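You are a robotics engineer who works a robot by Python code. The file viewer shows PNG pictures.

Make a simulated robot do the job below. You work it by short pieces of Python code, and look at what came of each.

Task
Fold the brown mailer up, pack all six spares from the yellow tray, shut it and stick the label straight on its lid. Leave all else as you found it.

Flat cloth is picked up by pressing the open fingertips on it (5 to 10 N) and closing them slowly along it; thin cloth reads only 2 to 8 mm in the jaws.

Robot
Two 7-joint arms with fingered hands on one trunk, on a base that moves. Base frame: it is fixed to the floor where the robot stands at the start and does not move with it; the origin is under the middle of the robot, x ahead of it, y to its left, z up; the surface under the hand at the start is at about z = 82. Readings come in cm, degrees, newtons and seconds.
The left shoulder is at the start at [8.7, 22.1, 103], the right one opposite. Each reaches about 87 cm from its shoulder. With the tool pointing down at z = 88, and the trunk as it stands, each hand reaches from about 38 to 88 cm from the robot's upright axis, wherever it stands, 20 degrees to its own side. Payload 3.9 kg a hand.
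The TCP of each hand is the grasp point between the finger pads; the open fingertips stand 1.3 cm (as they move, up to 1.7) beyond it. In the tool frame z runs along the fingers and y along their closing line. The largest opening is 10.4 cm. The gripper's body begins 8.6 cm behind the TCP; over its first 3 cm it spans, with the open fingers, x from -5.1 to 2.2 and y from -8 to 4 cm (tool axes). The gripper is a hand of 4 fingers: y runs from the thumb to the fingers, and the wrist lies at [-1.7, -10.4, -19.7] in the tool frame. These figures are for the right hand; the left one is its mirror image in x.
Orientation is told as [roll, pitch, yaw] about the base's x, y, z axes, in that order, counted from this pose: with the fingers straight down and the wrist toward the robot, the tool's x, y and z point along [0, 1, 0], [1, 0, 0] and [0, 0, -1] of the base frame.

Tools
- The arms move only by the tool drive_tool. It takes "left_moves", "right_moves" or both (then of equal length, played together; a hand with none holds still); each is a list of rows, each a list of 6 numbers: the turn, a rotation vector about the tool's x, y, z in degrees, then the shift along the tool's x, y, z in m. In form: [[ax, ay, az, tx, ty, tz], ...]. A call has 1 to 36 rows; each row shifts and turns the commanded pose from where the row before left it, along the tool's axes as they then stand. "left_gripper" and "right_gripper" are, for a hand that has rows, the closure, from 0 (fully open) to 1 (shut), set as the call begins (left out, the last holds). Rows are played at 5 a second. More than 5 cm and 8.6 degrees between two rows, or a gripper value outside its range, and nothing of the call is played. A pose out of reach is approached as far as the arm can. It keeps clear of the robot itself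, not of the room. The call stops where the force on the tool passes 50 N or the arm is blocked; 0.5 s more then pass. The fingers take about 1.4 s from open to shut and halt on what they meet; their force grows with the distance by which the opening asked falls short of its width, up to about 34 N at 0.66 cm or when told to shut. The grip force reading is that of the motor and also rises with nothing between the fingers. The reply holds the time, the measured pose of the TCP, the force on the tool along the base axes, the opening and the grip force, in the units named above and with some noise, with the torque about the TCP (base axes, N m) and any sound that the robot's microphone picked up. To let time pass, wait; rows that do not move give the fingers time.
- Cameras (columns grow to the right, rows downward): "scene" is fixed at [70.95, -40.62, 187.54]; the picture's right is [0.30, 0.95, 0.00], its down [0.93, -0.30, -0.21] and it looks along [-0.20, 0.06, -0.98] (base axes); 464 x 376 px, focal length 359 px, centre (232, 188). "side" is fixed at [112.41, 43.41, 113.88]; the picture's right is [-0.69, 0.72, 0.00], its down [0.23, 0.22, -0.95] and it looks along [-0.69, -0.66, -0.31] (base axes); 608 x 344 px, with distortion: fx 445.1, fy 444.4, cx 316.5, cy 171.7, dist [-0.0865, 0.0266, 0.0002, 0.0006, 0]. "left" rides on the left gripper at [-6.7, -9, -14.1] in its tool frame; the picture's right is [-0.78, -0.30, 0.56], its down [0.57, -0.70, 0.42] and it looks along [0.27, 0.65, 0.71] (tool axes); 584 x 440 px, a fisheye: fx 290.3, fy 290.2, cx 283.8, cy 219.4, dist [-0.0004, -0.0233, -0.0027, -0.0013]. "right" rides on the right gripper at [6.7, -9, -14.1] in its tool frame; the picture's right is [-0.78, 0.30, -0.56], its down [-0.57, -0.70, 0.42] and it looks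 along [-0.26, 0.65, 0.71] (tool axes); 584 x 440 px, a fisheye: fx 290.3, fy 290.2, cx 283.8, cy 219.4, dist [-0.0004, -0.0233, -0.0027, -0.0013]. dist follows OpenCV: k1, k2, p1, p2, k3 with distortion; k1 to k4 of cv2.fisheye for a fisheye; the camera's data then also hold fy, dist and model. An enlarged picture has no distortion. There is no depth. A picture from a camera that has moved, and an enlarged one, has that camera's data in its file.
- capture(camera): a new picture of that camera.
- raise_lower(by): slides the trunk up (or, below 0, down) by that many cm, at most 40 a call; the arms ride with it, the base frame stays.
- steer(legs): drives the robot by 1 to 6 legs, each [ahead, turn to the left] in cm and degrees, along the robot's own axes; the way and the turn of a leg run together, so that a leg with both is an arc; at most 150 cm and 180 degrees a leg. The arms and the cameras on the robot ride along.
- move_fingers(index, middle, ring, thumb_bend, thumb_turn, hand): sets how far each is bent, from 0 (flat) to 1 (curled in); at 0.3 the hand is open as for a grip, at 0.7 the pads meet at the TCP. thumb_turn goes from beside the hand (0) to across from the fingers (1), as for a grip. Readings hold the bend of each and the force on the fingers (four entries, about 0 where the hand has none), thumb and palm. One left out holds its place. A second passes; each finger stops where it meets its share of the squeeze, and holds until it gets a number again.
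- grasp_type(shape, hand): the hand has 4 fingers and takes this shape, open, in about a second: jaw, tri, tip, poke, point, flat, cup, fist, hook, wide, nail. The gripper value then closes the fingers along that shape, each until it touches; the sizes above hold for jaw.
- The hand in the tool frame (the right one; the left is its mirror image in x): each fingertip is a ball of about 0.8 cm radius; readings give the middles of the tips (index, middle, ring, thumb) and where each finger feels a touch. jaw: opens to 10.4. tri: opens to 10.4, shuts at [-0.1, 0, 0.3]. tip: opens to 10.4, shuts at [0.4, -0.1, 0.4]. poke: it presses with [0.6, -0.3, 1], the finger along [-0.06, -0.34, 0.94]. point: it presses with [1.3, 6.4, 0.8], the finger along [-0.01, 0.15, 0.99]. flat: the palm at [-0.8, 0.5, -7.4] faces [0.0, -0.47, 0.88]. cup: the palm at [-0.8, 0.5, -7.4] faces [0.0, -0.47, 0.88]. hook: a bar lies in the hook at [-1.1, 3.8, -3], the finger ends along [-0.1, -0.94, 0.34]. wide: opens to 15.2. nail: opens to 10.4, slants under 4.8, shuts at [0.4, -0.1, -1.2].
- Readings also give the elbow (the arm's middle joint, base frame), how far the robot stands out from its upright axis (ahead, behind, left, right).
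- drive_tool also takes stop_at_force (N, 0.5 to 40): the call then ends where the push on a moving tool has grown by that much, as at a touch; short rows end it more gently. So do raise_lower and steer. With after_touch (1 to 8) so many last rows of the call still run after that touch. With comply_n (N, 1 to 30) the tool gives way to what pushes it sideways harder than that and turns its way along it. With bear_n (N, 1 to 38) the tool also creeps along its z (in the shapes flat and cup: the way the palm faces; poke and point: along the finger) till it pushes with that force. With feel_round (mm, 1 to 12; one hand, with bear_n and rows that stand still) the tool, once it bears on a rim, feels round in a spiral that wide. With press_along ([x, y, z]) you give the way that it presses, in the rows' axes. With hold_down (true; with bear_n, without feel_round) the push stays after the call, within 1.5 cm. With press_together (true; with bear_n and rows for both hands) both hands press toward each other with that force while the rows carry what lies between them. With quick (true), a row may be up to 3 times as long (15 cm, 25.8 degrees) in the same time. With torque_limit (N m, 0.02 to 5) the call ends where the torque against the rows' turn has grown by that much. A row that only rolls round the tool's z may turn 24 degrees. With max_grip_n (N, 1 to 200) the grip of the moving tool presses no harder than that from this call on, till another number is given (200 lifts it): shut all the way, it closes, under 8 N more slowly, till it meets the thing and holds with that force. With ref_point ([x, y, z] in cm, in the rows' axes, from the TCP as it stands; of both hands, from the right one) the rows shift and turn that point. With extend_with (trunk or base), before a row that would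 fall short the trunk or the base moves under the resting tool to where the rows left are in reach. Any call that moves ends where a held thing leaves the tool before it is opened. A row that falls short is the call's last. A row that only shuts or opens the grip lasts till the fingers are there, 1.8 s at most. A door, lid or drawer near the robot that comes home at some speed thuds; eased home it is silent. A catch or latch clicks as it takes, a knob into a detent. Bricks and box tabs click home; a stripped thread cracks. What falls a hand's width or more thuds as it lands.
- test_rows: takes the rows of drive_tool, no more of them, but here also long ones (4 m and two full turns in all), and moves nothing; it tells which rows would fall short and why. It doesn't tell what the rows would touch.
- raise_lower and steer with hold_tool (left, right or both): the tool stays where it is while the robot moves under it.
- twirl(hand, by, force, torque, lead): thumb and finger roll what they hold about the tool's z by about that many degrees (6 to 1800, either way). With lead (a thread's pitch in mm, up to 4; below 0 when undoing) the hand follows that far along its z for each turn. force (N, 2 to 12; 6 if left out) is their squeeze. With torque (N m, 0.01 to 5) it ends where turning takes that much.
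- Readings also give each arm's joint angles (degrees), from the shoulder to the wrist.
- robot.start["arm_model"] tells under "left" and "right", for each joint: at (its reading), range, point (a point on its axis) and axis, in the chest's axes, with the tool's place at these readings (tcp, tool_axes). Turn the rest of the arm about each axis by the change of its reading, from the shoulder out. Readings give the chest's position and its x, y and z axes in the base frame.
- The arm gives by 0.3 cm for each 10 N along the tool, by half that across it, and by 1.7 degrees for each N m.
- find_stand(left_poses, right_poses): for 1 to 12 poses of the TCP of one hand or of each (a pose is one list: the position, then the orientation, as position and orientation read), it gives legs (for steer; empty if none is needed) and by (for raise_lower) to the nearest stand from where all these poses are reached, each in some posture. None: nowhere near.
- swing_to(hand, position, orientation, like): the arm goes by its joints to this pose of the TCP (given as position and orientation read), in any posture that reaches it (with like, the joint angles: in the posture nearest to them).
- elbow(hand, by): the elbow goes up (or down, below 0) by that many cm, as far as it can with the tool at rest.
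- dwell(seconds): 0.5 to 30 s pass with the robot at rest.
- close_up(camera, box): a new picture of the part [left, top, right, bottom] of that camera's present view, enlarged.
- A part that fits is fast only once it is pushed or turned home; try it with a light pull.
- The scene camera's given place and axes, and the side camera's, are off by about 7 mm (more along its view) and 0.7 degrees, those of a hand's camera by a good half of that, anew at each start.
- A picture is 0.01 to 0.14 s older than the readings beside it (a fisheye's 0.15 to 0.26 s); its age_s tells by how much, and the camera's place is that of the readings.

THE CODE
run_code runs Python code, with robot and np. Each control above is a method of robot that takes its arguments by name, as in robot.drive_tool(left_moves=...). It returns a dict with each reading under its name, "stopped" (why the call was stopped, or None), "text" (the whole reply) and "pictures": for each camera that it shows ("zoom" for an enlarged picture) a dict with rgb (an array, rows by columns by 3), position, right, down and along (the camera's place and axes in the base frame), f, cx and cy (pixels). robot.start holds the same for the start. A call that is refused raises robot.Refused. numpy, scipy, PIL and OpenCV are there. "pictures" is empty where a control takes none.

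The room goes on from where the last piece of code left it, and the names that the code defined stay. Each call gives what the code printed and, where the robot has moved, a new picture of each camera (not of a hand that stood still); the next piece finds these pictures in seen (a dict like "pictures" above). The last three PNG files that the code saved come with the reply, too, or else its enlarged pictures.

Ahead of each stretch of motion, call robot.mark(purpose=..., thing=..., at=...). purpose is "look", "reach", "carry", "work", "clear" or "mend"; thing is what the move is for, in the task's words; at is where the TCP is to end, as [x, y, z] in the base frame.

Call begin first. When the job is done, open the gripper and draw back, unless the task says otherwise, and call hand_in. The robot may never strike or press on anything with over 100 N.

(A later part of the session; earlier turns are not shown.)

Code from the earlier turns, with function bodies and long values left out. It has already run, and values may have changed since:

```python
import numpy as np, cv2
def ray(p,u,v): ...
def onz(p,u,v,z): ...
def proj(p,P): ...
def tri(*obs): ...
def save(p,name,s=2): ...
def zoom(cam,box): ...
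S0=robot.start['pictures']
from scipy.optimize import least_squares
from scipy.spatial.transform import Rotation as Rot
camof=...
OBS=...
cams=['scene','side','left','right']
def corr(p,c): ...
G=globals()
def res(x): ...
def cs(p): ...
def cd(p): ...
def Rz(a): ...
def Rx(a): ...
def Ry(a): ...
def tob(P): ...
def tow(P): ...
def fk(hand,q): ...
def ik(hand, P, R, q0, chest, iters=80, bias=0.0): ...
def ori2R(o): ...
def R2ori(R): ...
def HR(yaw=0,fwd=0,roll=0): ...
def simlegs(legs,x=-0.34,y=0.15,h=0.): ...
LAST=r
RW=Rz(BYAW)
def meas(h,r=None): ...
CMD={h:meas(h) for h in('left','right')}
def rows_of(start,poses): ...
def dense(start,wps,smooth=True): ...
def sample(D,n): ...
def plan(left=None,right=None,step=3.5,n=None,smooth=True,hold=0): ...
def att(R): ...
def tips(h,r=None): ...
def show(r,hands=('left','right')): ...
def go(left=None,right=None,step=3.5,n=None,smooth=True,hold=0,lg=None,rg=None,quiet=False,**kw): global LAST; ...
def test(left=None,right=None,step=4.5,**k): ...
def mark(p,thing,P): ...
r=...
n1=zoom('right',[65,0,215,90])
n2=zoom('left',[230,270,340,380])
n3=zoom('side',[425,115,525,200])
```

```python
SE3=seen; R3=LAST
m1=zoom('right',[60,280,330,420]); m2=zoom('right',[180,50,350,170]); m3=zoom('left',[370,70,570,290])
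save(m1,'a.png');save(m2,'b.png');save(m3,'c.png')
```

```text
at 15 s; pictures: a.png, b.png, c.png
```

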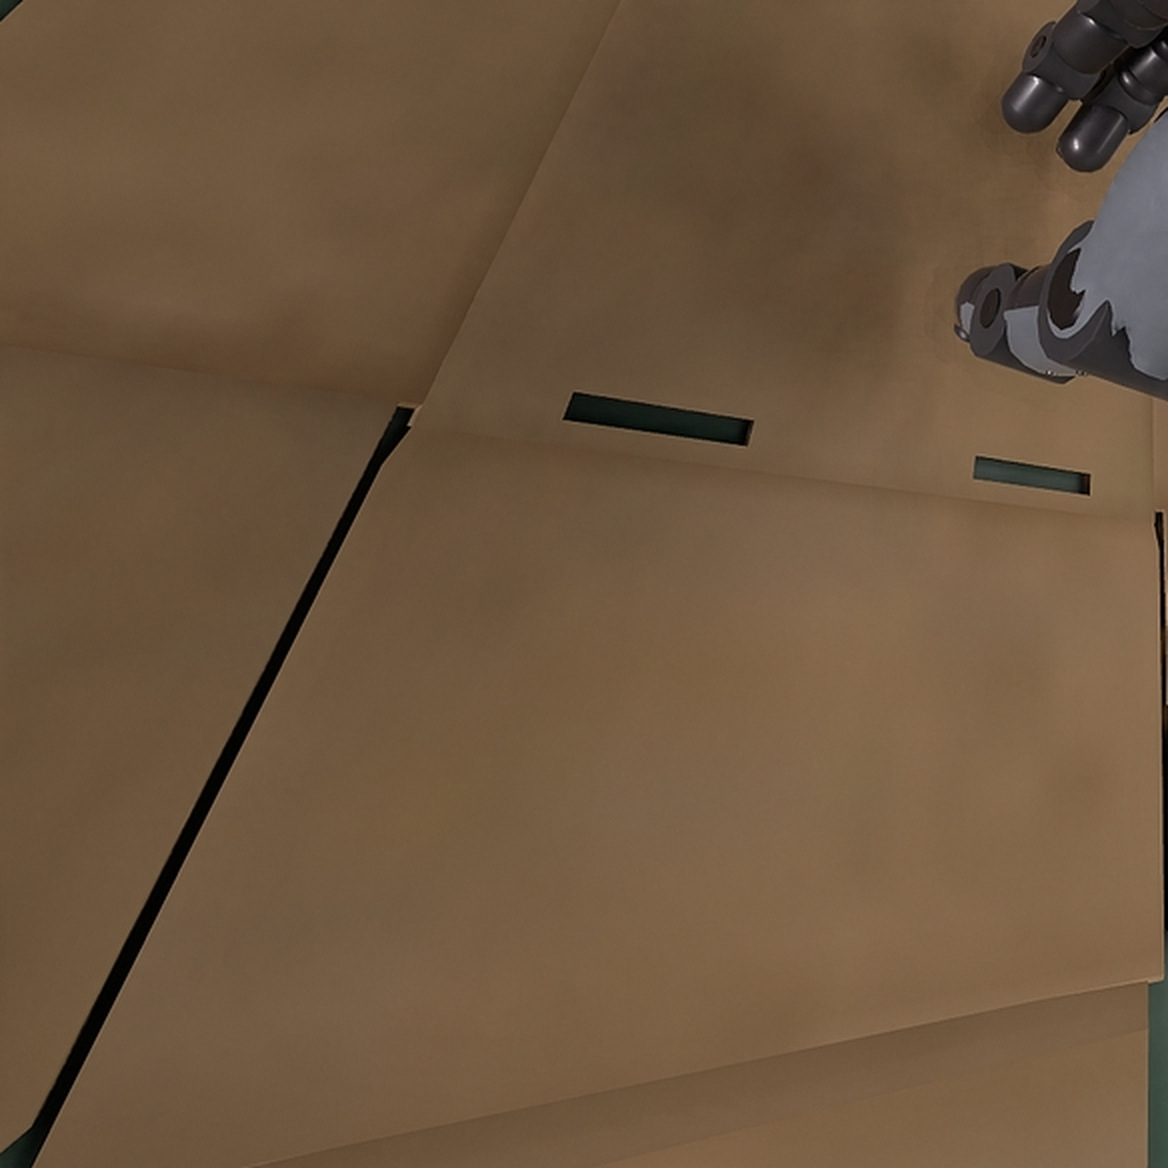

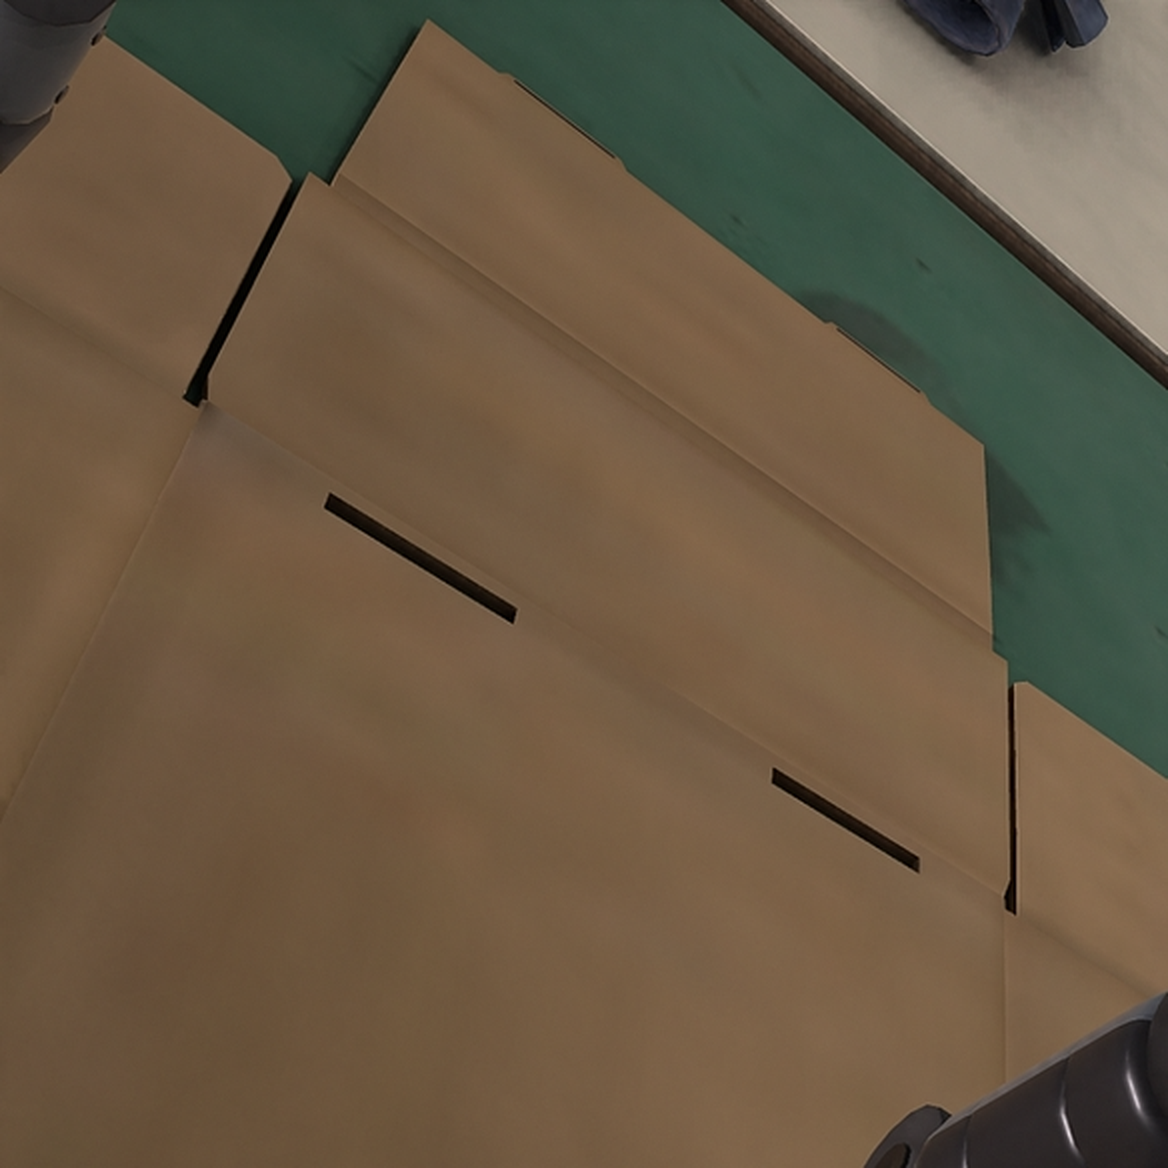

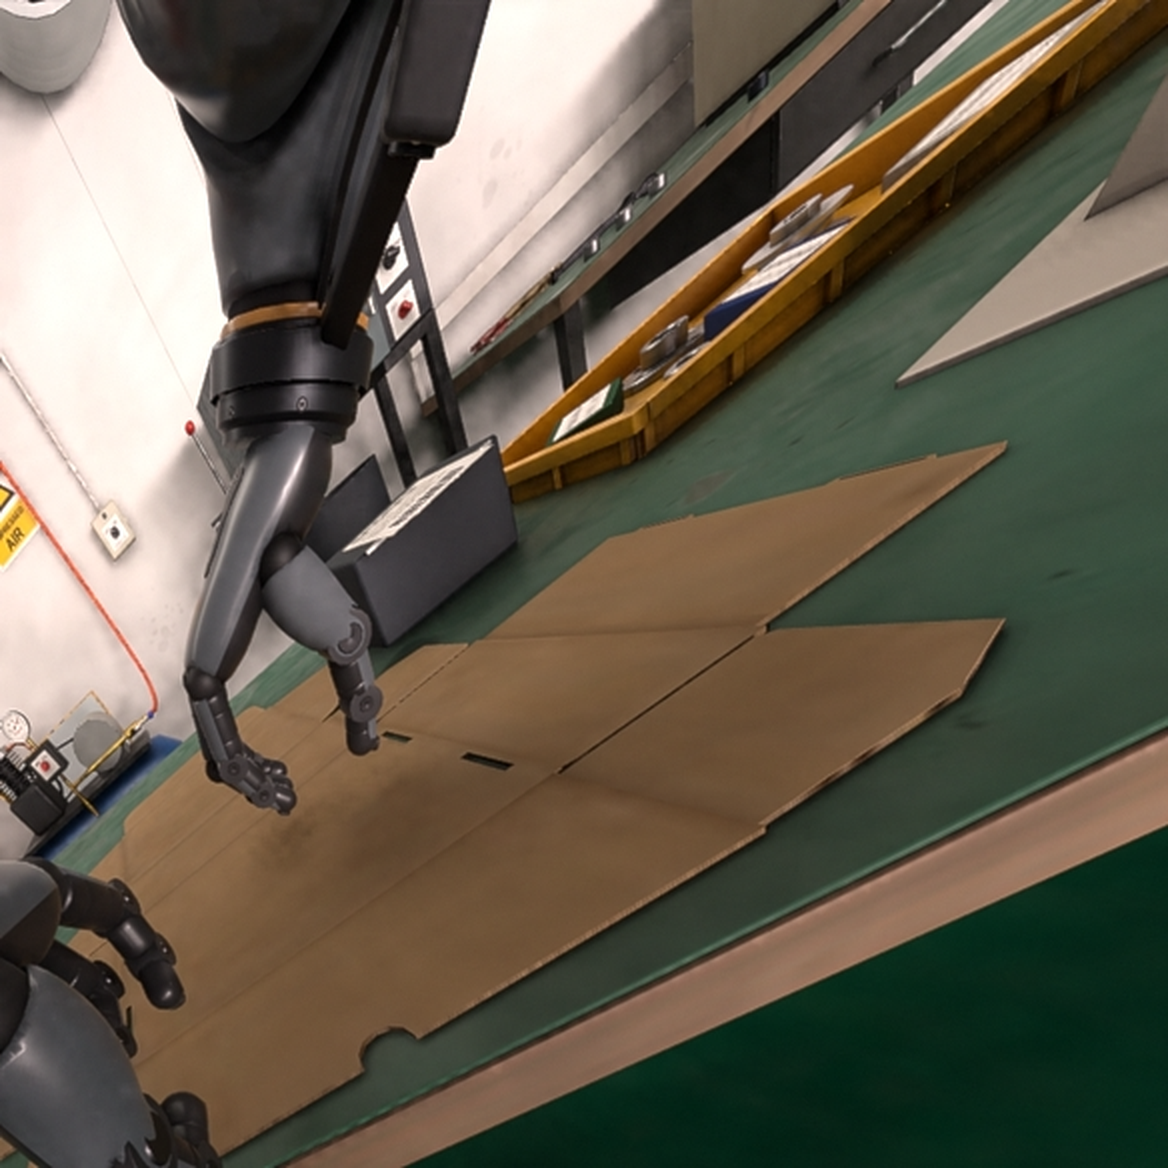

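```python
camof.update({'m1':'right','m2':'right','m3':'left','n1':'right','n2':'left','n3':'side'})
OBS['slotRF']+=[('m1',658.5,419),('m3',488,761)]
OBS['slotRB']+=[('m1',1033,476),('m3',396,737)]
OBS['slotLF']+=[('m2',423,560)]
OBS['slotLB']+=[('m2',847,821)]
OBS['innLB']+=[('m2',984,446)]
OBS['outLB']+=[('m2',1007,661)]
OBS['outLF']=[('zb',555,307),('m2',310,173),('zf',850,314)]
OBS['innLF']=[('m2',429,19),('zf',1124,462)]
OBS['fwL']+=[('n1',806,813)]
OBS['fwR']=[('za',397,88),('m3',765,830)]
OBS['earRFa']=[('za',168,134),('m3',963,691),('zm',42,993)]
OBS['notchL']=[('za',797,91),('m3',361,1070),('n1',518,1081),('zi',777,611),('n3',286,571)]
OBS['notchR']=[('za',734,90),('m3',418,1036),('zi',877,620)]
OBS['innRF']=[('m3',1006,443),('zm',305,934)]
KN=[(tow(tips('left',R3)[3]),[('n1',594,672),('n3',563,481),('n2',398,240)]),
    (tow(tips('right',R3)[3]),[('m3',363,738)]),
    (tow(tips('right',R3)[0]),[('m1',1027,106)]),(tow(tips('right',R3)[1]),[('m1',1086,146)]),
    (tow(tips('left',R3)[0]),[('m3',166,989)])]
def corr2(p,c):
    q=dict(p); A=np.array([p['right'],p['down'],p['along']]).T
    q['position']=p['position']+A@c[:3]; B=A@Rot.from_rotvec(np.radians(c[3:])).as_matrix()
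    q['right'],q['down'],q['along']=B.T
    return q
# zoom pictures of fisheyes are re-aimed: express the correction in the parent's axes
parent={'zi':S0['left'],'zl':S0['left'],'zh':S0['right'],'zm':S0['right'],'m1':SE3['right'],'m2':SE3['right'],'n1':SE3['right'],'m3':SE3['left'],'n2':SE3['left']}
def corrp(p,par,c):
    A=np.array([par['right'],par['down'],par['along']]).T
    return corr(p,np.r_[A@c[:3],A@c[3:]])
def cam_c(z,C):
    c=C[cams.index(camof[z])]
    return corrp(G[z],parent[z],c) if z in parent else corr(G[z],c)
names=list(OBS)
X0=np.array([tri(*[(G[z],u/2,v/2) for z,u,v in OBS[n]])[0] for n in names])
flat=[i for i,n in enumerate(names) if not n.startswith('lab')]
def res(x):
    C=x[:24].reshape(4,6);X=x[24:].reshape(-1,3);r=[]
    PC={z:cam_c(z,C) for z in camof}
    for i,n in enumerate(names):
        for z,u,v in OBS[n]:
            p=PC[z]; sc=0.6+0.06*p['f']/np.linalg.norm(X[i]-p['position'])
            r+=list((proj(p,X[i])-[u/2-.25,v/2-.25])/sc)
    for P,ob in KN:
        for z,u,v in ob:
            p=PC[z]; sc=0.6+0.1*p['f']/np.linalg.norm(P-p['position'])
            r+=list((proj(p,P)-[u/2,v/2])/sc)
    for j,s in enumerate([.5,.5,.28,.28]): r+=list(C[j]/s)
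    zs=X[flat,2]; r+=list((zs-zs.mean())/0.05)
    return np.array(r)
sol=least_squares(res,np.r_[np.zeros(24),X0.ravel()],loss='soft_l1')
CC=dict(zip(cams,sol.x[:24].reshape(4,6)));XP=dict(zip(names,sol.x[24:].reshape(-1,3)))
print(CC); print(np.std(sol.fun),np.abs(sol.fun).max())
for n in names:print(n,tob(XP[n]))
Call=sol.x[:24].reshape(4,6)
def onplane(p,u,v,n,d):
    o,dd=ray(p,u,v);o=tob(o);dd=RW.T@dd;n=np.array(n,float);return o+dd*(d-o@n)/(dd@n)
print('thumb IP',onplane(cam_c('n1',Call),383/2,575/2,(0,1,0),6.0),'nail tip',onplane(cam_c('n1',Call),638/2,728/2,(0,1,0),6.96),onplane(cam_c('n3',Call),530/2,512/2,(0,1,0),7.1),'IP',onplane(cam_c('n3',Call),660/2,482/2,(0,1,0),7.9))
print('index nail',onplane(cam_c('n3',Call),403/2,489/2,(0,1,0),6.3),'DIP',onplane(cam_c('n3',Call),371/2,431/2,(0,1,0),6.6),tri((cam_c('n3',Call),371/2,431/2),(cam_c('n1',Call),950/2,837/2)))
print('table edge',onplane(cam_c('n1',Call),600/2,900/2,(0,0,1),82),onplane(cam_c('n1',Call),220/2,1165/2,(0,0,1),82),onplane(cam_c('n2',Call),730/1.5,485/1.5,(0,0,1),82),'board edge',onplane(cam_c('n2',Call),700/1.5,322/1.5,(0,0,1),82.3))
```

```text
{'scene': array([-0.26,  0.15,  0.91, -0.1 , -0.27, -0.16]), 'side': array([ 0.54,  1.  ,  0.77, -0.32, -0.07,  0.5 ]), 'left': array([ 0.3 ,  0.21, -0.11,  0.13,  0.15,  0.41]), 'right': array([-0.22, -0.28, -0.37, -0.01, -0.24,  0.18])}
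2.1479843010327095 23.700847209095784
slotRF [ -4.83 -11.78  82.15]
slotRB [  4.16 -11.76  82.15]
slotLF [-4.76 12.73 82.15]
slotLB [ 4.18 12.72 82.15]
fwL [-16.6   13.11  82.13]
earLF1 [-14.85  21.11  82.14]
earLF2 [-16.09  18.55  82.16]
innLB [ 7.6  29.75 82.16]
outLB [ 8.3  21.36 82.15]
earLB [14.3  21.   82.15]
earRB [ 14.27 -20.11  82.14]
dustR1 [ 29.41 -18.3   82.14]
dustR2 [ 23.35 -18.29  82.15]
dustL1 [29.45 19.18 82.14]
lidR [ 32.63 -11.4   82.13]
lidL [32.65 12.26 82.13]
labFL [ 28.59 -23.09  89.43]
labFR [ 27.86 -30.68  89.46]
labNL [ 17.23 -22.    89.39]
labNR [ 16.5  -29.58  89.35]
outRB [  8.28 -20.41  82.14]
outLF [-8.86 21.42 82.12]
innLF [-8.11 29.77 82.15]
fwR [-16.63 -12.07  82.12]
earRFa [-14.57 -19.5   82.1 ]
notchL [-16.61   1.58  82.19]
notchR [-16.64  -0.63  82.14]
innRF [ -8.04 -28.82  82.13]
thumb IP [-20.09   6.    86.56] nail tip [-17.19   6.96  85.94] [-16.92   7.1   85.91] IP [-20.47   7.9   86.37]
index nail [-13.37   6.3   86.84] DIP [-11.84   6.6   88.65] (array([36.27,  4.95, 88.26]), [0.26, 0.26])
table edge [-17.94   6.99  82.  ] [-18.44  -2.1   82.  ] [-18.17   6.8   82.  ] board edge [-16.77   6.49  82.3 ]
at 15 s; pictures: none, as the robot has not moved
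```

```python
OBS['earRFa']=[('za',168,134),('m3',1004,619)]
OBS['earRFb']=[('za',240,102),('m3',963,691)]
names=list(OBS)
X0=np.array([tri(*[(G[z],u/2,v/2) for z,u,v in OBS[n]])[0] for n in names])
flat=[i for i,n in enumerate(names) if not n.startswith('lab')]
sol=least_squares(res,np.r_[np.zeros(24),X0.ravel()],loss='soft_l1')
Call=sol.x[:24].reshape(4,6);CC=dict(zip(cams,Call));XP=dict(zip(names,sol.x[24:].reshape(-1,3)))
print(CC); print(np.std(sol.fun),np.abs(sol.fun).max())
for n in names:
    print(n,tob(XP[n]),[(z,(proj(cam_c(z,Call),XP[n])-[u/2,v/2]).round(0).tolist()) for z,u,v in OBS[n] if np.abs(proj(cam_c(z,Call),XP[n])-[u/2,v/2]).max()>2])
for P,ob in KN: print(tob(P),[(z,(proj(cam_c(z,Call),P)-[u/2,v/2]).round(1).tolist()) for z,u,v in ob])
```

```text
{'scene': array([-0.17,  0.29,  1.02, -0.17, -0.24, -0.12]), 'side': array([ 0.52,  1.07,  0.78, -0.32, -0.07,  0.54]), 'left': array([ 0.29,  0.28, -0.07,  0.15,  0.18,  0.35]), 'right': array([-0.2 , -0.29, -0.36,  0.01, -0.28,  0.12])}
1.447388403486796 19.89270181490377
slotRF [ -4.83 -11.76  82.14] []
slotRB [  4.16 -11.74  82.14] []
slotLF [-4.77 12.74 82.14] []
slotLB [ 4.17 12.74 82.14] []
fwL [-16.62  13.11  82.12] []
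earLF1 [-14.87  21.11  82.13] []
earLF2 [-16.11  18.56  82.15] []
innLB [ 7.57 29.76 82.15] []
outLB [ 8.28 21.38 82.14] []
earLB [14.28 21.02 82.14] []
earRB [ 14.28 -20.09  82.13] []
dustR1 [ 29.42 -18.28  82.13] []
dustR2 [ 23.36 -18.27  82.14] []
dustL1 [29.44 19.21 82.13] []
lidR [ 32.65 -11.37  82.12] []
lidL [32.64 12.3  82.12] []
labFL [ 28.61 -23.07  89.42] []
labFR [ 27.89 -30.66  89.45] []
labNL [ 17.24 -21.99  89.37] []
labNR [ 16.51 -29.57  89.35] []
outRB [  8.28 -20.39  82.13] []
outLF [-8.88 21.43 82.11] []
innLF [-8.15 29.78 82.14] []
fwR [-16.64 -12.02  82.11] []
earRFa [-14.81 -20.06  82.16] []
notchL [-16.62   1.61  82.18] [('n3', [33.0, 8.0])]
notchR [-16.65  -0.59  82.13] []
innRF [ -8.02 -28.81  82.11] []
earRFb [-16.09 -17.51  82.12] []
[-17.83   6.96  86.46] [('n1', [-0.3, -1.0]), ('n3', [-4.2, 1.4]), ('n2', [68.8, 41.7])]
[ 0.8  -8.66 85.2 ] [('m3', [-1.7, -0.7])]
[ 1.35 -3.29 85.04] [('m1', [2.3, -2.4])]
[ 3.29 -3.78 85.01] [('m1', [0.8, -2.6])]
[-12.83   6.08  87.79] [('m3', [-0.9, -0.5])]
at 15 s; pictures: none, as the robot has not moved
```

```python
OBS['notchL']=[o for o in OBS['notchL'] if o[0]!='n3']
KN[0]=(KN[0][0],[('n1',594,672),('n3',563,481),('n2',398*4/3,240*4/3)])
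sol=least_squares(res,np.r_[np.zeros(24),X0.ravel()],loss='soft_l1')
Call=sol.x[:24].reshape(4,6);CC=dict(zip(cams,Call));XP=dict(zip(names,sol.x[24:].reshape(-1,3)))
print(CC); print(np.std(sol.fun),np.abs(sol.fun).max())
for n in names:
    print(n,tob(XP[n]),[(z,(proj(cam_c(z,Call),XP[n])-[u/2,v/2]).round(0).tolist()) for z,u,v in OBS[n] if np.abs(proj(cam_c(z,Call),XP[n])-[u/2,v/2]).max()>2])
for P,ob in KN: print(tob(P),[(z,(proj(cam_c(z,Call),P)-[u/2,v/2]).round(1).tolist()) for z,u,v in ob])
print('thumb IP',onplane(cam_c('n1',Call),383/2,575/2,(0,1,0),6.0),'nail tip',onplane(cam_c('n1',Call),638/2,728/2,(0,1,0),6.96),onplane(cam_c('n3',Call),530/2,512/2,(0,1,0),7.1),'IP',onplane(cam_c('n3',Call),660/2,482/2,(0,1,0),7.9))
print('table edge',onplane(cam_c('n1',Call),600/2,900/2,(0,0,1),82),onplane(cam_c('n2',Call),730/1.5,485/1.5,(0,0,1),82),'board edge',onplane(cam_c('n2',Call),700/1.5,322/1.5,(0,0,1),82.3))
```

```text
{'scene': array([-0.17,  0.29,  1.03, -0.17, -0.23, -0.15]), 'side': array([ 0.51,  1.04,  0.7 , -0.35, -0.02,  0.55]), 'left': array([ 0.24,  0.26, -0.06,  0.16,  0.24,  0.37]), 'right': array([-0.19, -0.3 , -0.37, -0.01, -0.27,  0.13])}
0.47068150593464286 2.0838850859207376
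slotRF [ -4.82 -11.76  82.16] []
slotRB [  4.17 -11.75  82.17] []
slotLF [-4.76 12.73 82.17] []
slotLB [ 4.18 12.73 82.17] []
fwL [-16.59  13.11  82.15] []
earLF1 [-14.84  21.1   82.16] []
earLF2 [-16.08  18.55  82.18] []
innLB [ 7.59 29.75 82.17] []
outLB [ 8.3  21.36 82.16] []
earLB [14.29 21.01 82.17] []
earRB [ 14.28 -20.11  82.16] []
dustR1 [ 29.42 -18.3   82.16] []
dustR2 [ 23.36 -18.29  82.17] []
dustL1 [29.45 19.19 82.15] []
lidR [ 32.64 -11.39  82.14] []
lidL [32.64 12.29 82.14] []
labFL [ 28.61 -23.08  89.44] []
labFR [ 27.88 -30.68  89.48] []
labNL [ 17.24 -22.    89.4 ] []
labNR [ 16.51 -29.58  89.38] []
outRB [  8.28 -20.4   82.16] []
outLF [-8.86 21.41 82.14] []
innLF [-8.12 29.74 82.17] []
fwR [-16.63 -12.01  82.14] []
earRFa [-14.81 -20.05  82.18] []
notchL [-16.64   1.65  82.17] []
notchR [-16.64  -0.58  82.16] []
innRF [ -8.02 -28.81  82.14] []
earRFb [-16.08 -17.51  82.14] []
[-17.83   6.96  86.46] [('n1', [-0.7, -0.6]), ('n3', [-3.5, 2.4]), ('n2', [4.8, 3.9])]
[ 0.8  -8.66 85.2 ] [('m3', [-1.6, -0.5])]
[ 1.35 -3.29 85.04] [('m1', [1.9, -2.4])]
[ 3.29 -3.78 85.01] [('m1', [0.5, -2.5])]
[-12.83   6.08  87.79] [('m3', [-0.6, -0.2])]
thumb IP [-20.08   6.    86.58] nail tip [-17.18   6.96  85.96] [-16.88   7.1   85.96] IP [-20.43   7.9   86.42]
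table edge [-17.94   7.01  82.  ] [-18.16   6.84  82.  ] board edge [-16.76   6.53  82.3 ]
at 15 s; pictures: none, as the robot has not moved
```

```python
def ch(p,h): # corrected hand camera picture (or its enlargement) taken at the present pose
    par=p if p.get('model')=='fisheye' else robot.capture(camera=h)['pictures'][h]
    return corrp(p,par,CC[h])
mark('reach','brown mailer, front wall',(-15.15,6,81.8))
r=go(left=[((-15.15,6.2,82.8),HR(0,4))],right=[((1.3,-5.5,83.9),HR(75))],n=4)
mark('work','brown mailer, hold base down',(1.3,-5.5,83.3))
r=go(right=[CMD['right']],n=5,bear_n=8,hold_down=True); print(tips('right'))
mark('reach','brown mailer, front wall',(-15.15,6,81.8))
r=go(left=[((-15.15,6.2,81.4),HR(0,4))],n=10,stop_at_force=2.0); print(tips('left')); print(r['text'])
```

```text
t 16.7 stopped None {}
left [-15.07   6.14  82.83] [ 0.1  4.1 -0.1] cmd-meas [-0.08  0.06 -0.03] F [-0.1  0.6 -0.2] open 3.66 ff [0.1, 0.0, 0.0, 0.1, 0.1, 0.0] elb [-34.  42. 103.] q [ 24.  47. -79. 130. -11. -85.  91.]
right [ 1.53 -5.5  83.92] [74.9 -0.3  0.1] cmd-meas [-0.23  0.   -0.02] F [-0.6  0.1  0.3] open 3.63 ff [0.0, 0.0, 0.1, 0.1, 0.0, 0.0] elb [-28. -37. 106.] q [ 38.  42. -49.  98.  73. -59. -29.]
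  > left joints allow a turn about the tool's z of: [90.0, -70.0]
  > right joints allow a turn about the tool's z of: [150.0, -150.0]
t 18.2 stopped None {}
right [ 1.51 -5.52 83.59] [74.9 -0.   0. ] cmd-meas [0. 0. 0.] F [-0.4  0.6  6.3] open 3.76 ff [2.8, 0.2, 0.0, 0.0, 3.7, 0.0] elb [-28. -37. 106.] q [ 38.  41. -49.  97.  73. -58. -30.]
  > left_mean force: [0.14, -0.01, -0.04]
  > right_mean force: [-0.49, -0.08, 5.9]
  > right_touch: [[1.39, 2.65, 1.27], -, -, [0.35, -3.12, 1.36]]
  > right joints allow a turn about the tool's z of: [150.0, -150.0]
[[ 1.31 -2.78 83.21]
 [ 3.25 -3.28 83.18]
 [ 5.23 -3.79 83.55]
 [ 0.76 -8.16 83.35]]
t 20.8 stopped stopped in row 10 (left hand): the force on the tool changed by as much as was asked; the commanded pose now lies on the row's line, as far along as the tool got {}
left [-15.27   6.24  81.74] [ 0.1  4.2 -0.2] cmd-meas [0. 0. 0.] F [-0.2 -0.9  0.3] open 3.67 ff [0.3, 0.0, 0.0, 0.1, 0.0, 0.0] elb [-35.  42. 102.] q [ 23.  47. -80. 129. -12. -84.  91.]
  > left_touch: [[-1.27, 2.08, -0.39], -, -, -]
  > right_touch: [[1.33, 2.2, 1.17], -, -, [0.41, -2.59, 1.22]]
  > left joints allow a turn about the tool's z of: [110.0, -70.0]
  > stopped in row 10 (left hand): the force on the tool changed by as much as was asked; the commanded pose now lies on the row's line, as far along as the tool got
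[[-12.89   5.3   83.13]
 [-16.12   7.34  86.32]
 [-16.45   9.19  87.15]
 [-18.05   6.2   82.77]]
t: 20.8
left_position: [33.35, 6.11, 81.74]
left_orientation: [-0.2, -4.2, -18.2]
left_ft_force: [-0.5, -0.8, 0.3]
left_torque: [-0.01, -0.01, -0.02]
left_opening: 3.67
left_gripper_force: 0.1
left_shape: nail
left_bend: [0.67, 0.93, 0.95, 0.47, 1.0]
left_finger forces: [0.3, 0.0, 0.0, 0.1, 0.0, 0.0]
left_fingertips: [[-0.95, 2.48, -1.21], [1.08, -0.51, -4.63], [2.93, -0.77, -5.49], [-0.04, -2.69, -1.23]]
left_touch: [[-1.27, 2.08, -0.39], -, -, -]
left_joint angles: [22.7, 47.1, -79.5, 128.7, -11.9, -83.9, 91.4]
left_elbow: [25.81, 45.93, 102.39]
right_position: [45.59, -10.28, 83.57]
right_orientation: [0.0, 0.0, 56.6]
right_ft_force: [0.3, -0.5, 7.2]
right_still pressing with: 8
right_torque: [0.0, 0.03, -0.02]
right_opening: 3.33
right_gripper_force: 0.5
right_shape: jaw
right_bend: [0.59, 0.56, 0.56, 0.58, 1.0]
right_finger forces: [3.9, 0.2, 0.1, 0.1, 3.8, 0.0]
right_fingertips: [[0.89, 2.16, 0.45], [-1.1, 2.62, 0.41], [-3.14, 2.64, 0.04], [0.01, -2.22, 0.25]]
right_touch: [[1.33, 2.2, 1.17], -, -, [0.41, -2.59, 1.22]]
right_joint angles: [38.3, 41.2, -49.0, 97.0, 72.9, -58.2, -29.7]
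right_elbow: [7.71, -30.9, 105.94]
left joints allow a turn about the tool's z of: [110.0, -70.0]
trunk travel left (down, up): [-67.2, 26.8]
robot x, y, heading: [-5.04, 13.26, -19.1]
stands out: [61.3, 23.9, 47.1, 45.2]
chest position: [-5.04, 13.42, 121.9]
chest axes: [[0.9442, -0.3292, 0.0008], [0.3292, 0.9442, -0.0001], [-0.0007, 0.0003, 1.0]]
stopped in row 10 (left hand): the force on the tool changed by as much as was asked; the commanded pose now lies on the row's line, as far along as the tool got
at 21 s; pictures: scene, right, left, side
```

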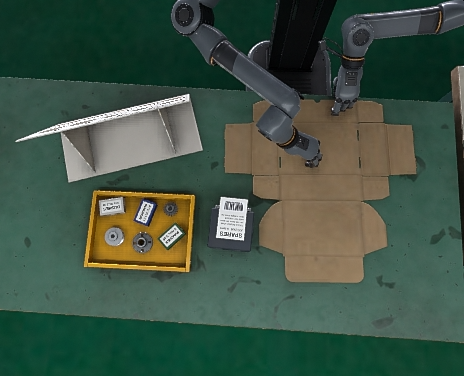

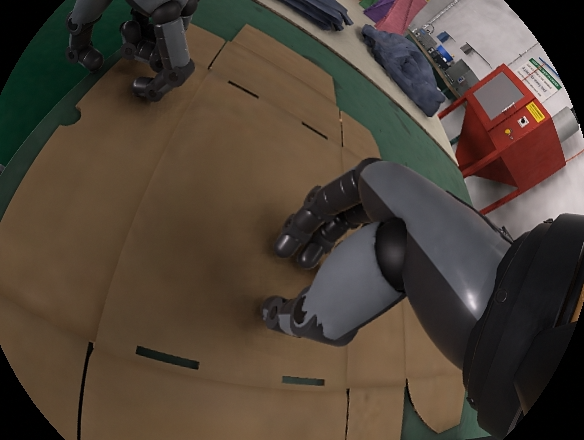

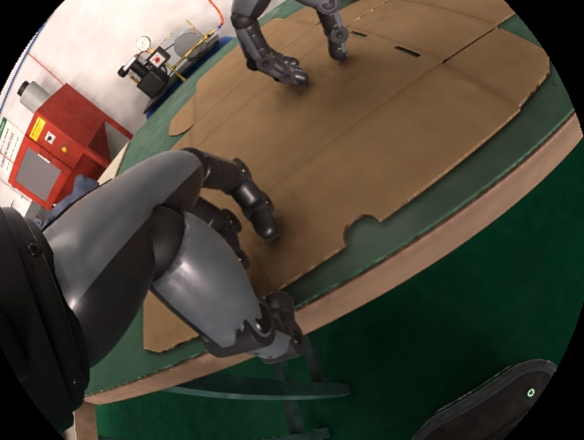

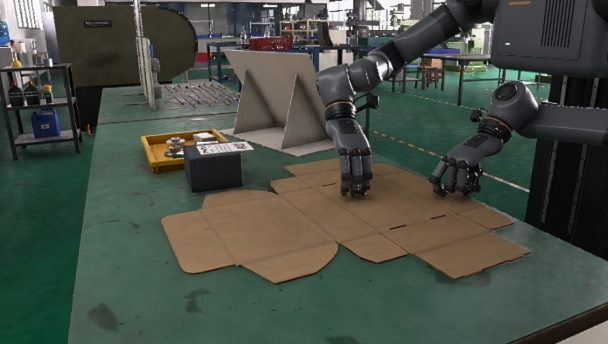

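```python
n1=zoom('right',[60,20,130,100]); n3=zoom('side',[425,160,505,210])
save(n1,'a.png');save(n3,'b.png')
```

```text
at 21 s; pictures: a.png, b.png
```

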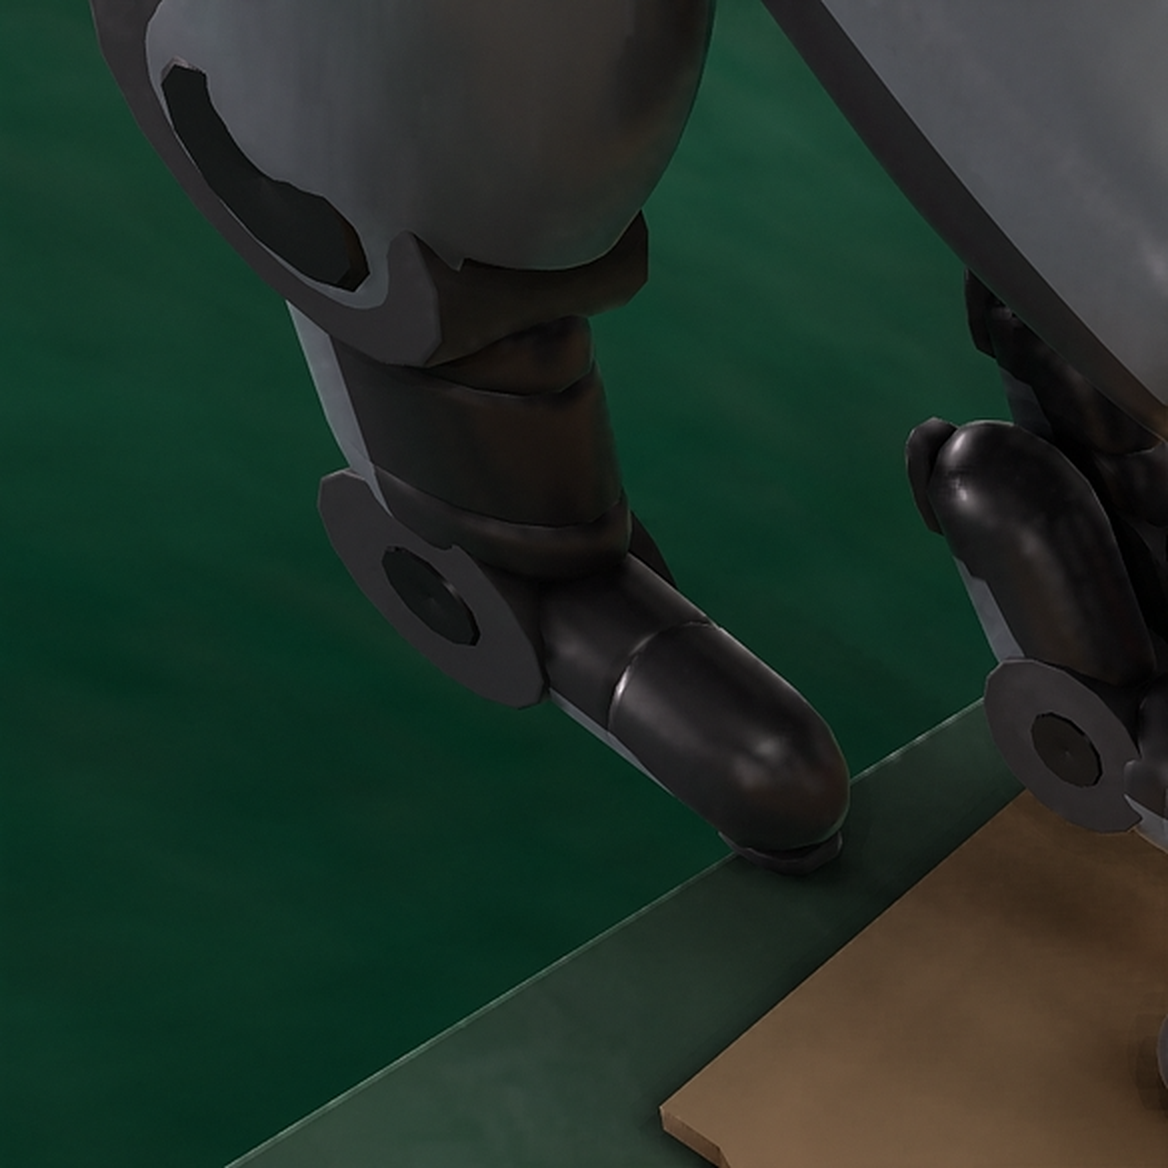

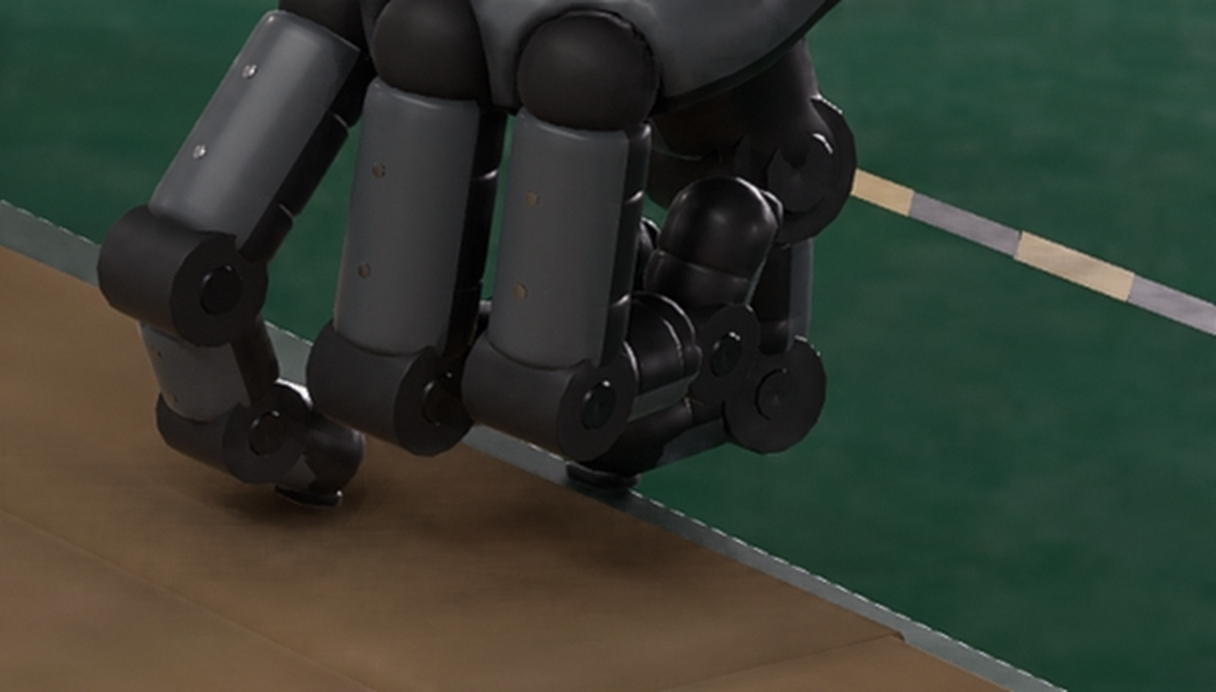

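```python
mark('work','brown mailer, front wall',(-14.3,6.2,81.6))
r=go(left=[((-15.1,6.2,81.6),HR(0,5.5))],n=2,hold=2); print(tips('left'))
n1=zoom('right',[60,20,130,100]);save(n1,'a.png',1.5)
```

```text
t 21.6 stopped None {}
left [-15.06   6.44  81.67] [ 0.1  5.  -0.2] cmd-meas [-0.04 -0.24 -0.07] F [-0.6  1.5  4.8] open 3.68 ff [0.1, 0.0, 0.0, 0.2, 4.3, 0.0] elb [-35.  42. 102.] q [ 23.  47. -80. 128. -13. -83.  92.]
  > left_mean force: [-0.5, 0.71, 4.2]
  > left_touch: [-, -, -, [-0.29, -2.94, -0.44]]
  > right_mean force: [1.38, -0.5, 7.47]
  > right_touch: [[1.34, 2.24, 1.18], -, -, [0.32, -2.52, 1.2]]
  > left joints allow a turn about the tool's z of: [110.0, -70.0]
[[-12.7    5.5   83.09]
 [-15.98   7.53  86.23]
 [-16.31   9.39  87.06]
 [-17.94   6.45  82.8 ]]
at 22 s; pictures: scene, side, a.png
```

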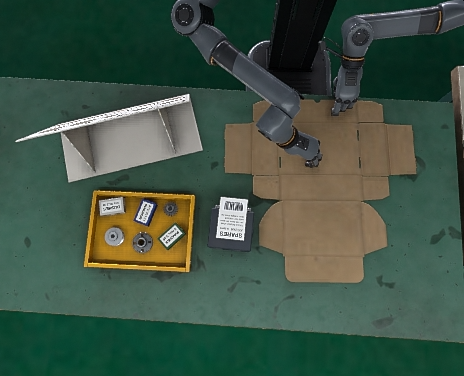

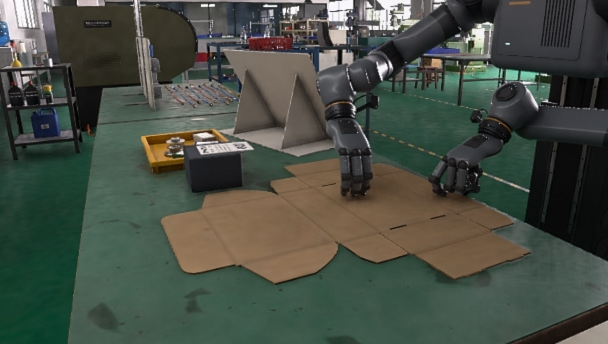

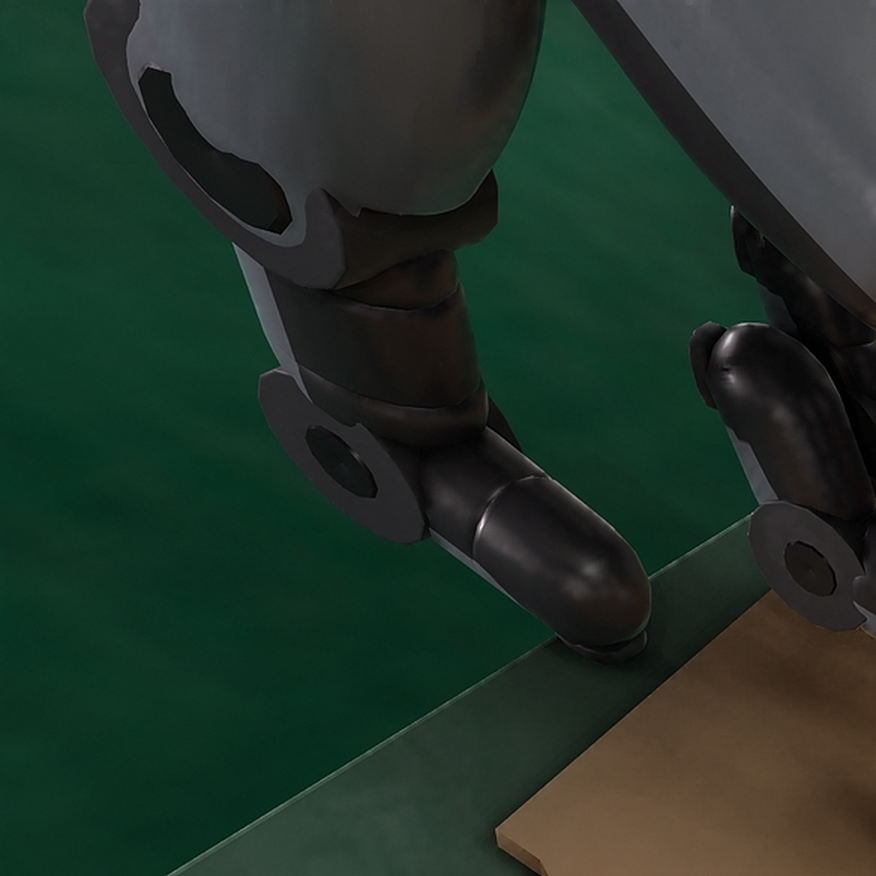

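```python
r=go(left=[((-14.1,6.2,81.62),HR(0,5.0))],n=6,stop_at_force=5); print(tips('left'))
n1=zoom('right',[60,20,130,100]);save(n1,'a.png',1.5); n3=zoom('side',[425,160,505,210]);save(n3,'b.png')
```

```text
t 23.6 stopped stopped in row 6 (left hand): the force on the tool changed by as much as was asked; the commanded pose now lies on the row's line, as far along as the tool got {}
left [-14.27   6.21  81.76] [ 0.1  5.  -0.2] cmd-meas [0. 0. 0.] F [-2.5  0.2  2. ] open 3.74 ff [0.0, 0.1, 0.0, 0.0, 4.7, 0.1] elb [-35.  42. 103.] q [ 23.  47. -79. 128. -12. -83.  91.]
  > left_touch: [-, -, -, [-0.05, -2.57, -0.39]]
  > right_touch: [[1.28, 2.27, 1.31], -, -, [0.4, -2.67, 1.21]]
  > left joints allow a turn about the tool's z of: [110.0, -70.0]
  > stopped in row 6 (left hand): the force on the tool changed by as much as was asked; the commanded pose now lies on the row's line, as far along as the tool got
[[-11.9    5.26  83.18]
 [-15.18   7.3   86.32]
 [-15.52   9.15  87.15]
 [-17.1    6.17  82.67]]
at 24 s; pictures: scene, left, side, a.png, b.png
```

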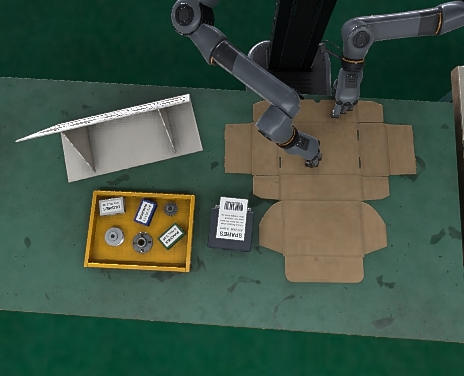

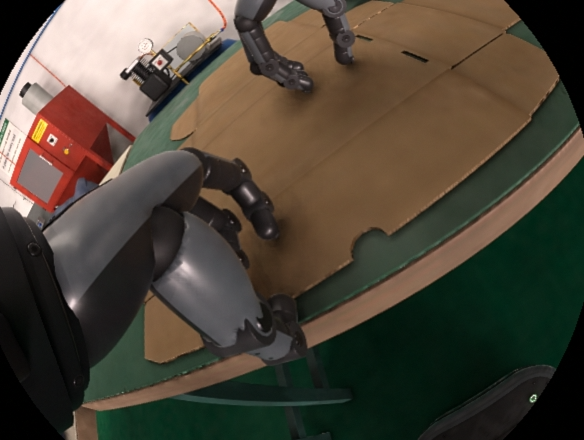

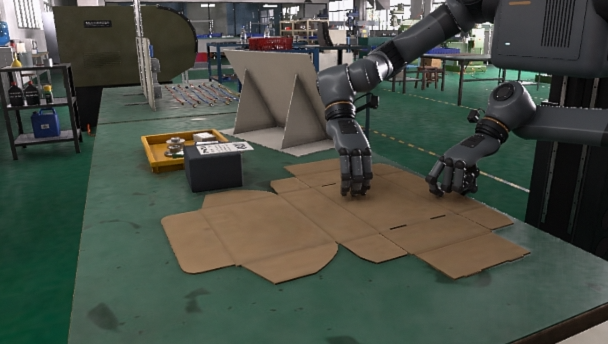

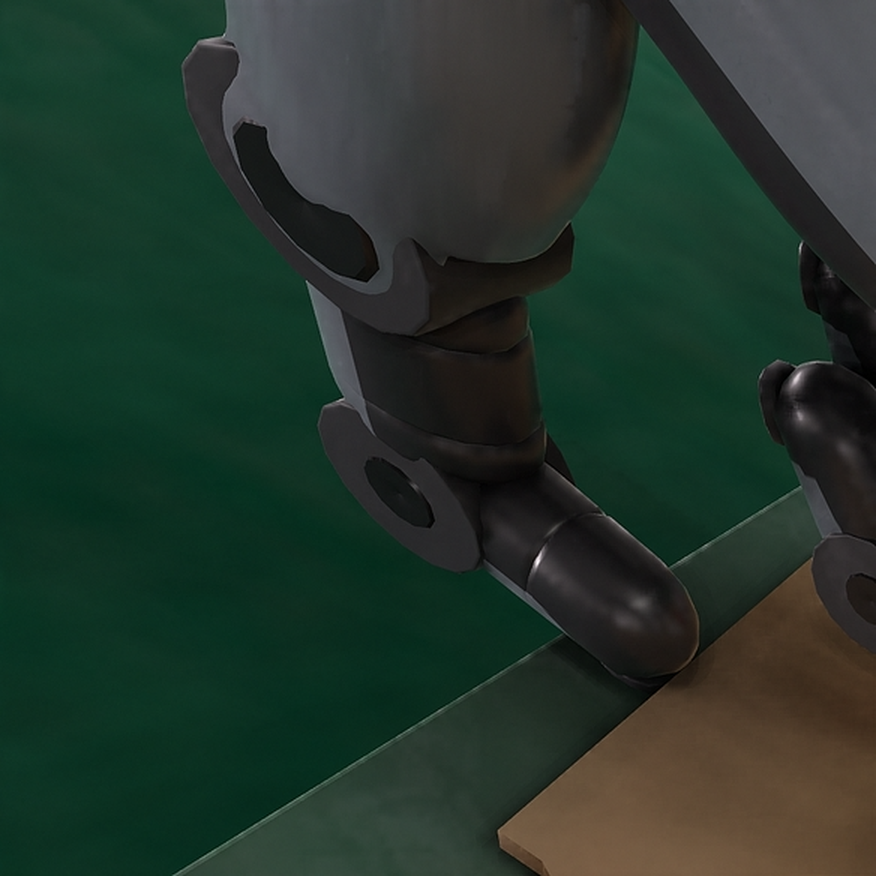

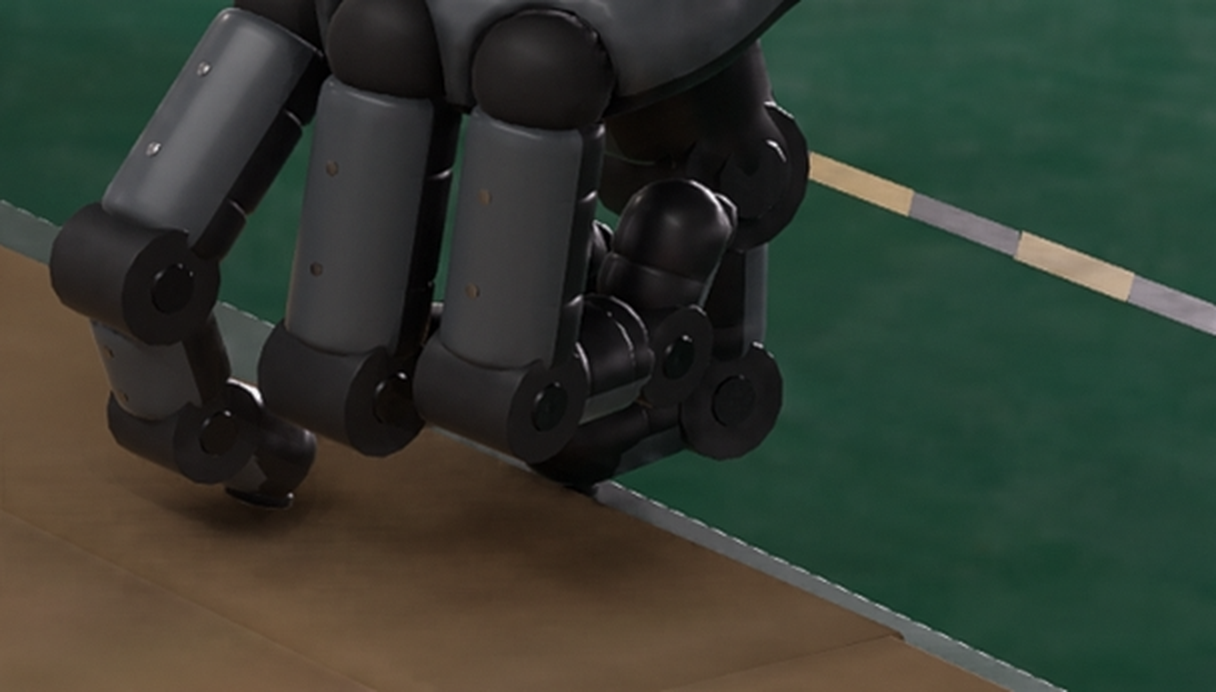

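```python
mark('work','brown mailer, front wall',(-13.5,6.2,85))
P0,Rr=CMD['left']
def arcF(th,rad): t=np.radians(th); return np.array([-rad*np.cos(t),0,rad*np.sin(t)])
ths=[3,7,12,18,25]
wp=[(P0+arcF(t,7.78)-arcF(0,7.9),HR(0,5+t*0.15)) for t in ths]
r=go(left=wp,n=7,hold=2); print(tips('left'))
n3=zoom('side',[415,140,525,220]);save(n3,'b.png')
```

```text
t 25.6 stopped None {}
left [-13.39   6.24  84.96] [-0.2  8.6  0.3] cmd-meas [-0.04 -0.03  0.09] F [-0.3  0.  -0.4] open 3.74 ff [0.0, 0.0, 0.0, 0.0, 0.0, 0.0] elb [-34.  42. 103.] q [ 24.  47. -78. 131. -14. -86.  90.]
  > left_mean force: [-0.43, 0.08, 0.18]
  > right_mean force: [0.15, 0.1, 8.56]
  > right_touch: [[1.25, 2.35, 1.27], -, -, [0.45, -2.59, 1.32]]
  > left joints allow a turn about the tool's z of: [100.0, -70.0]
[[-11.12   5.27  86.52]
 [-14.58   7.3   89.47]
 [-14.96   9.14  90.29]
 [-16.15   6.21  85.91]]
at 26 s; pictures: scene, left, side, b.png
```

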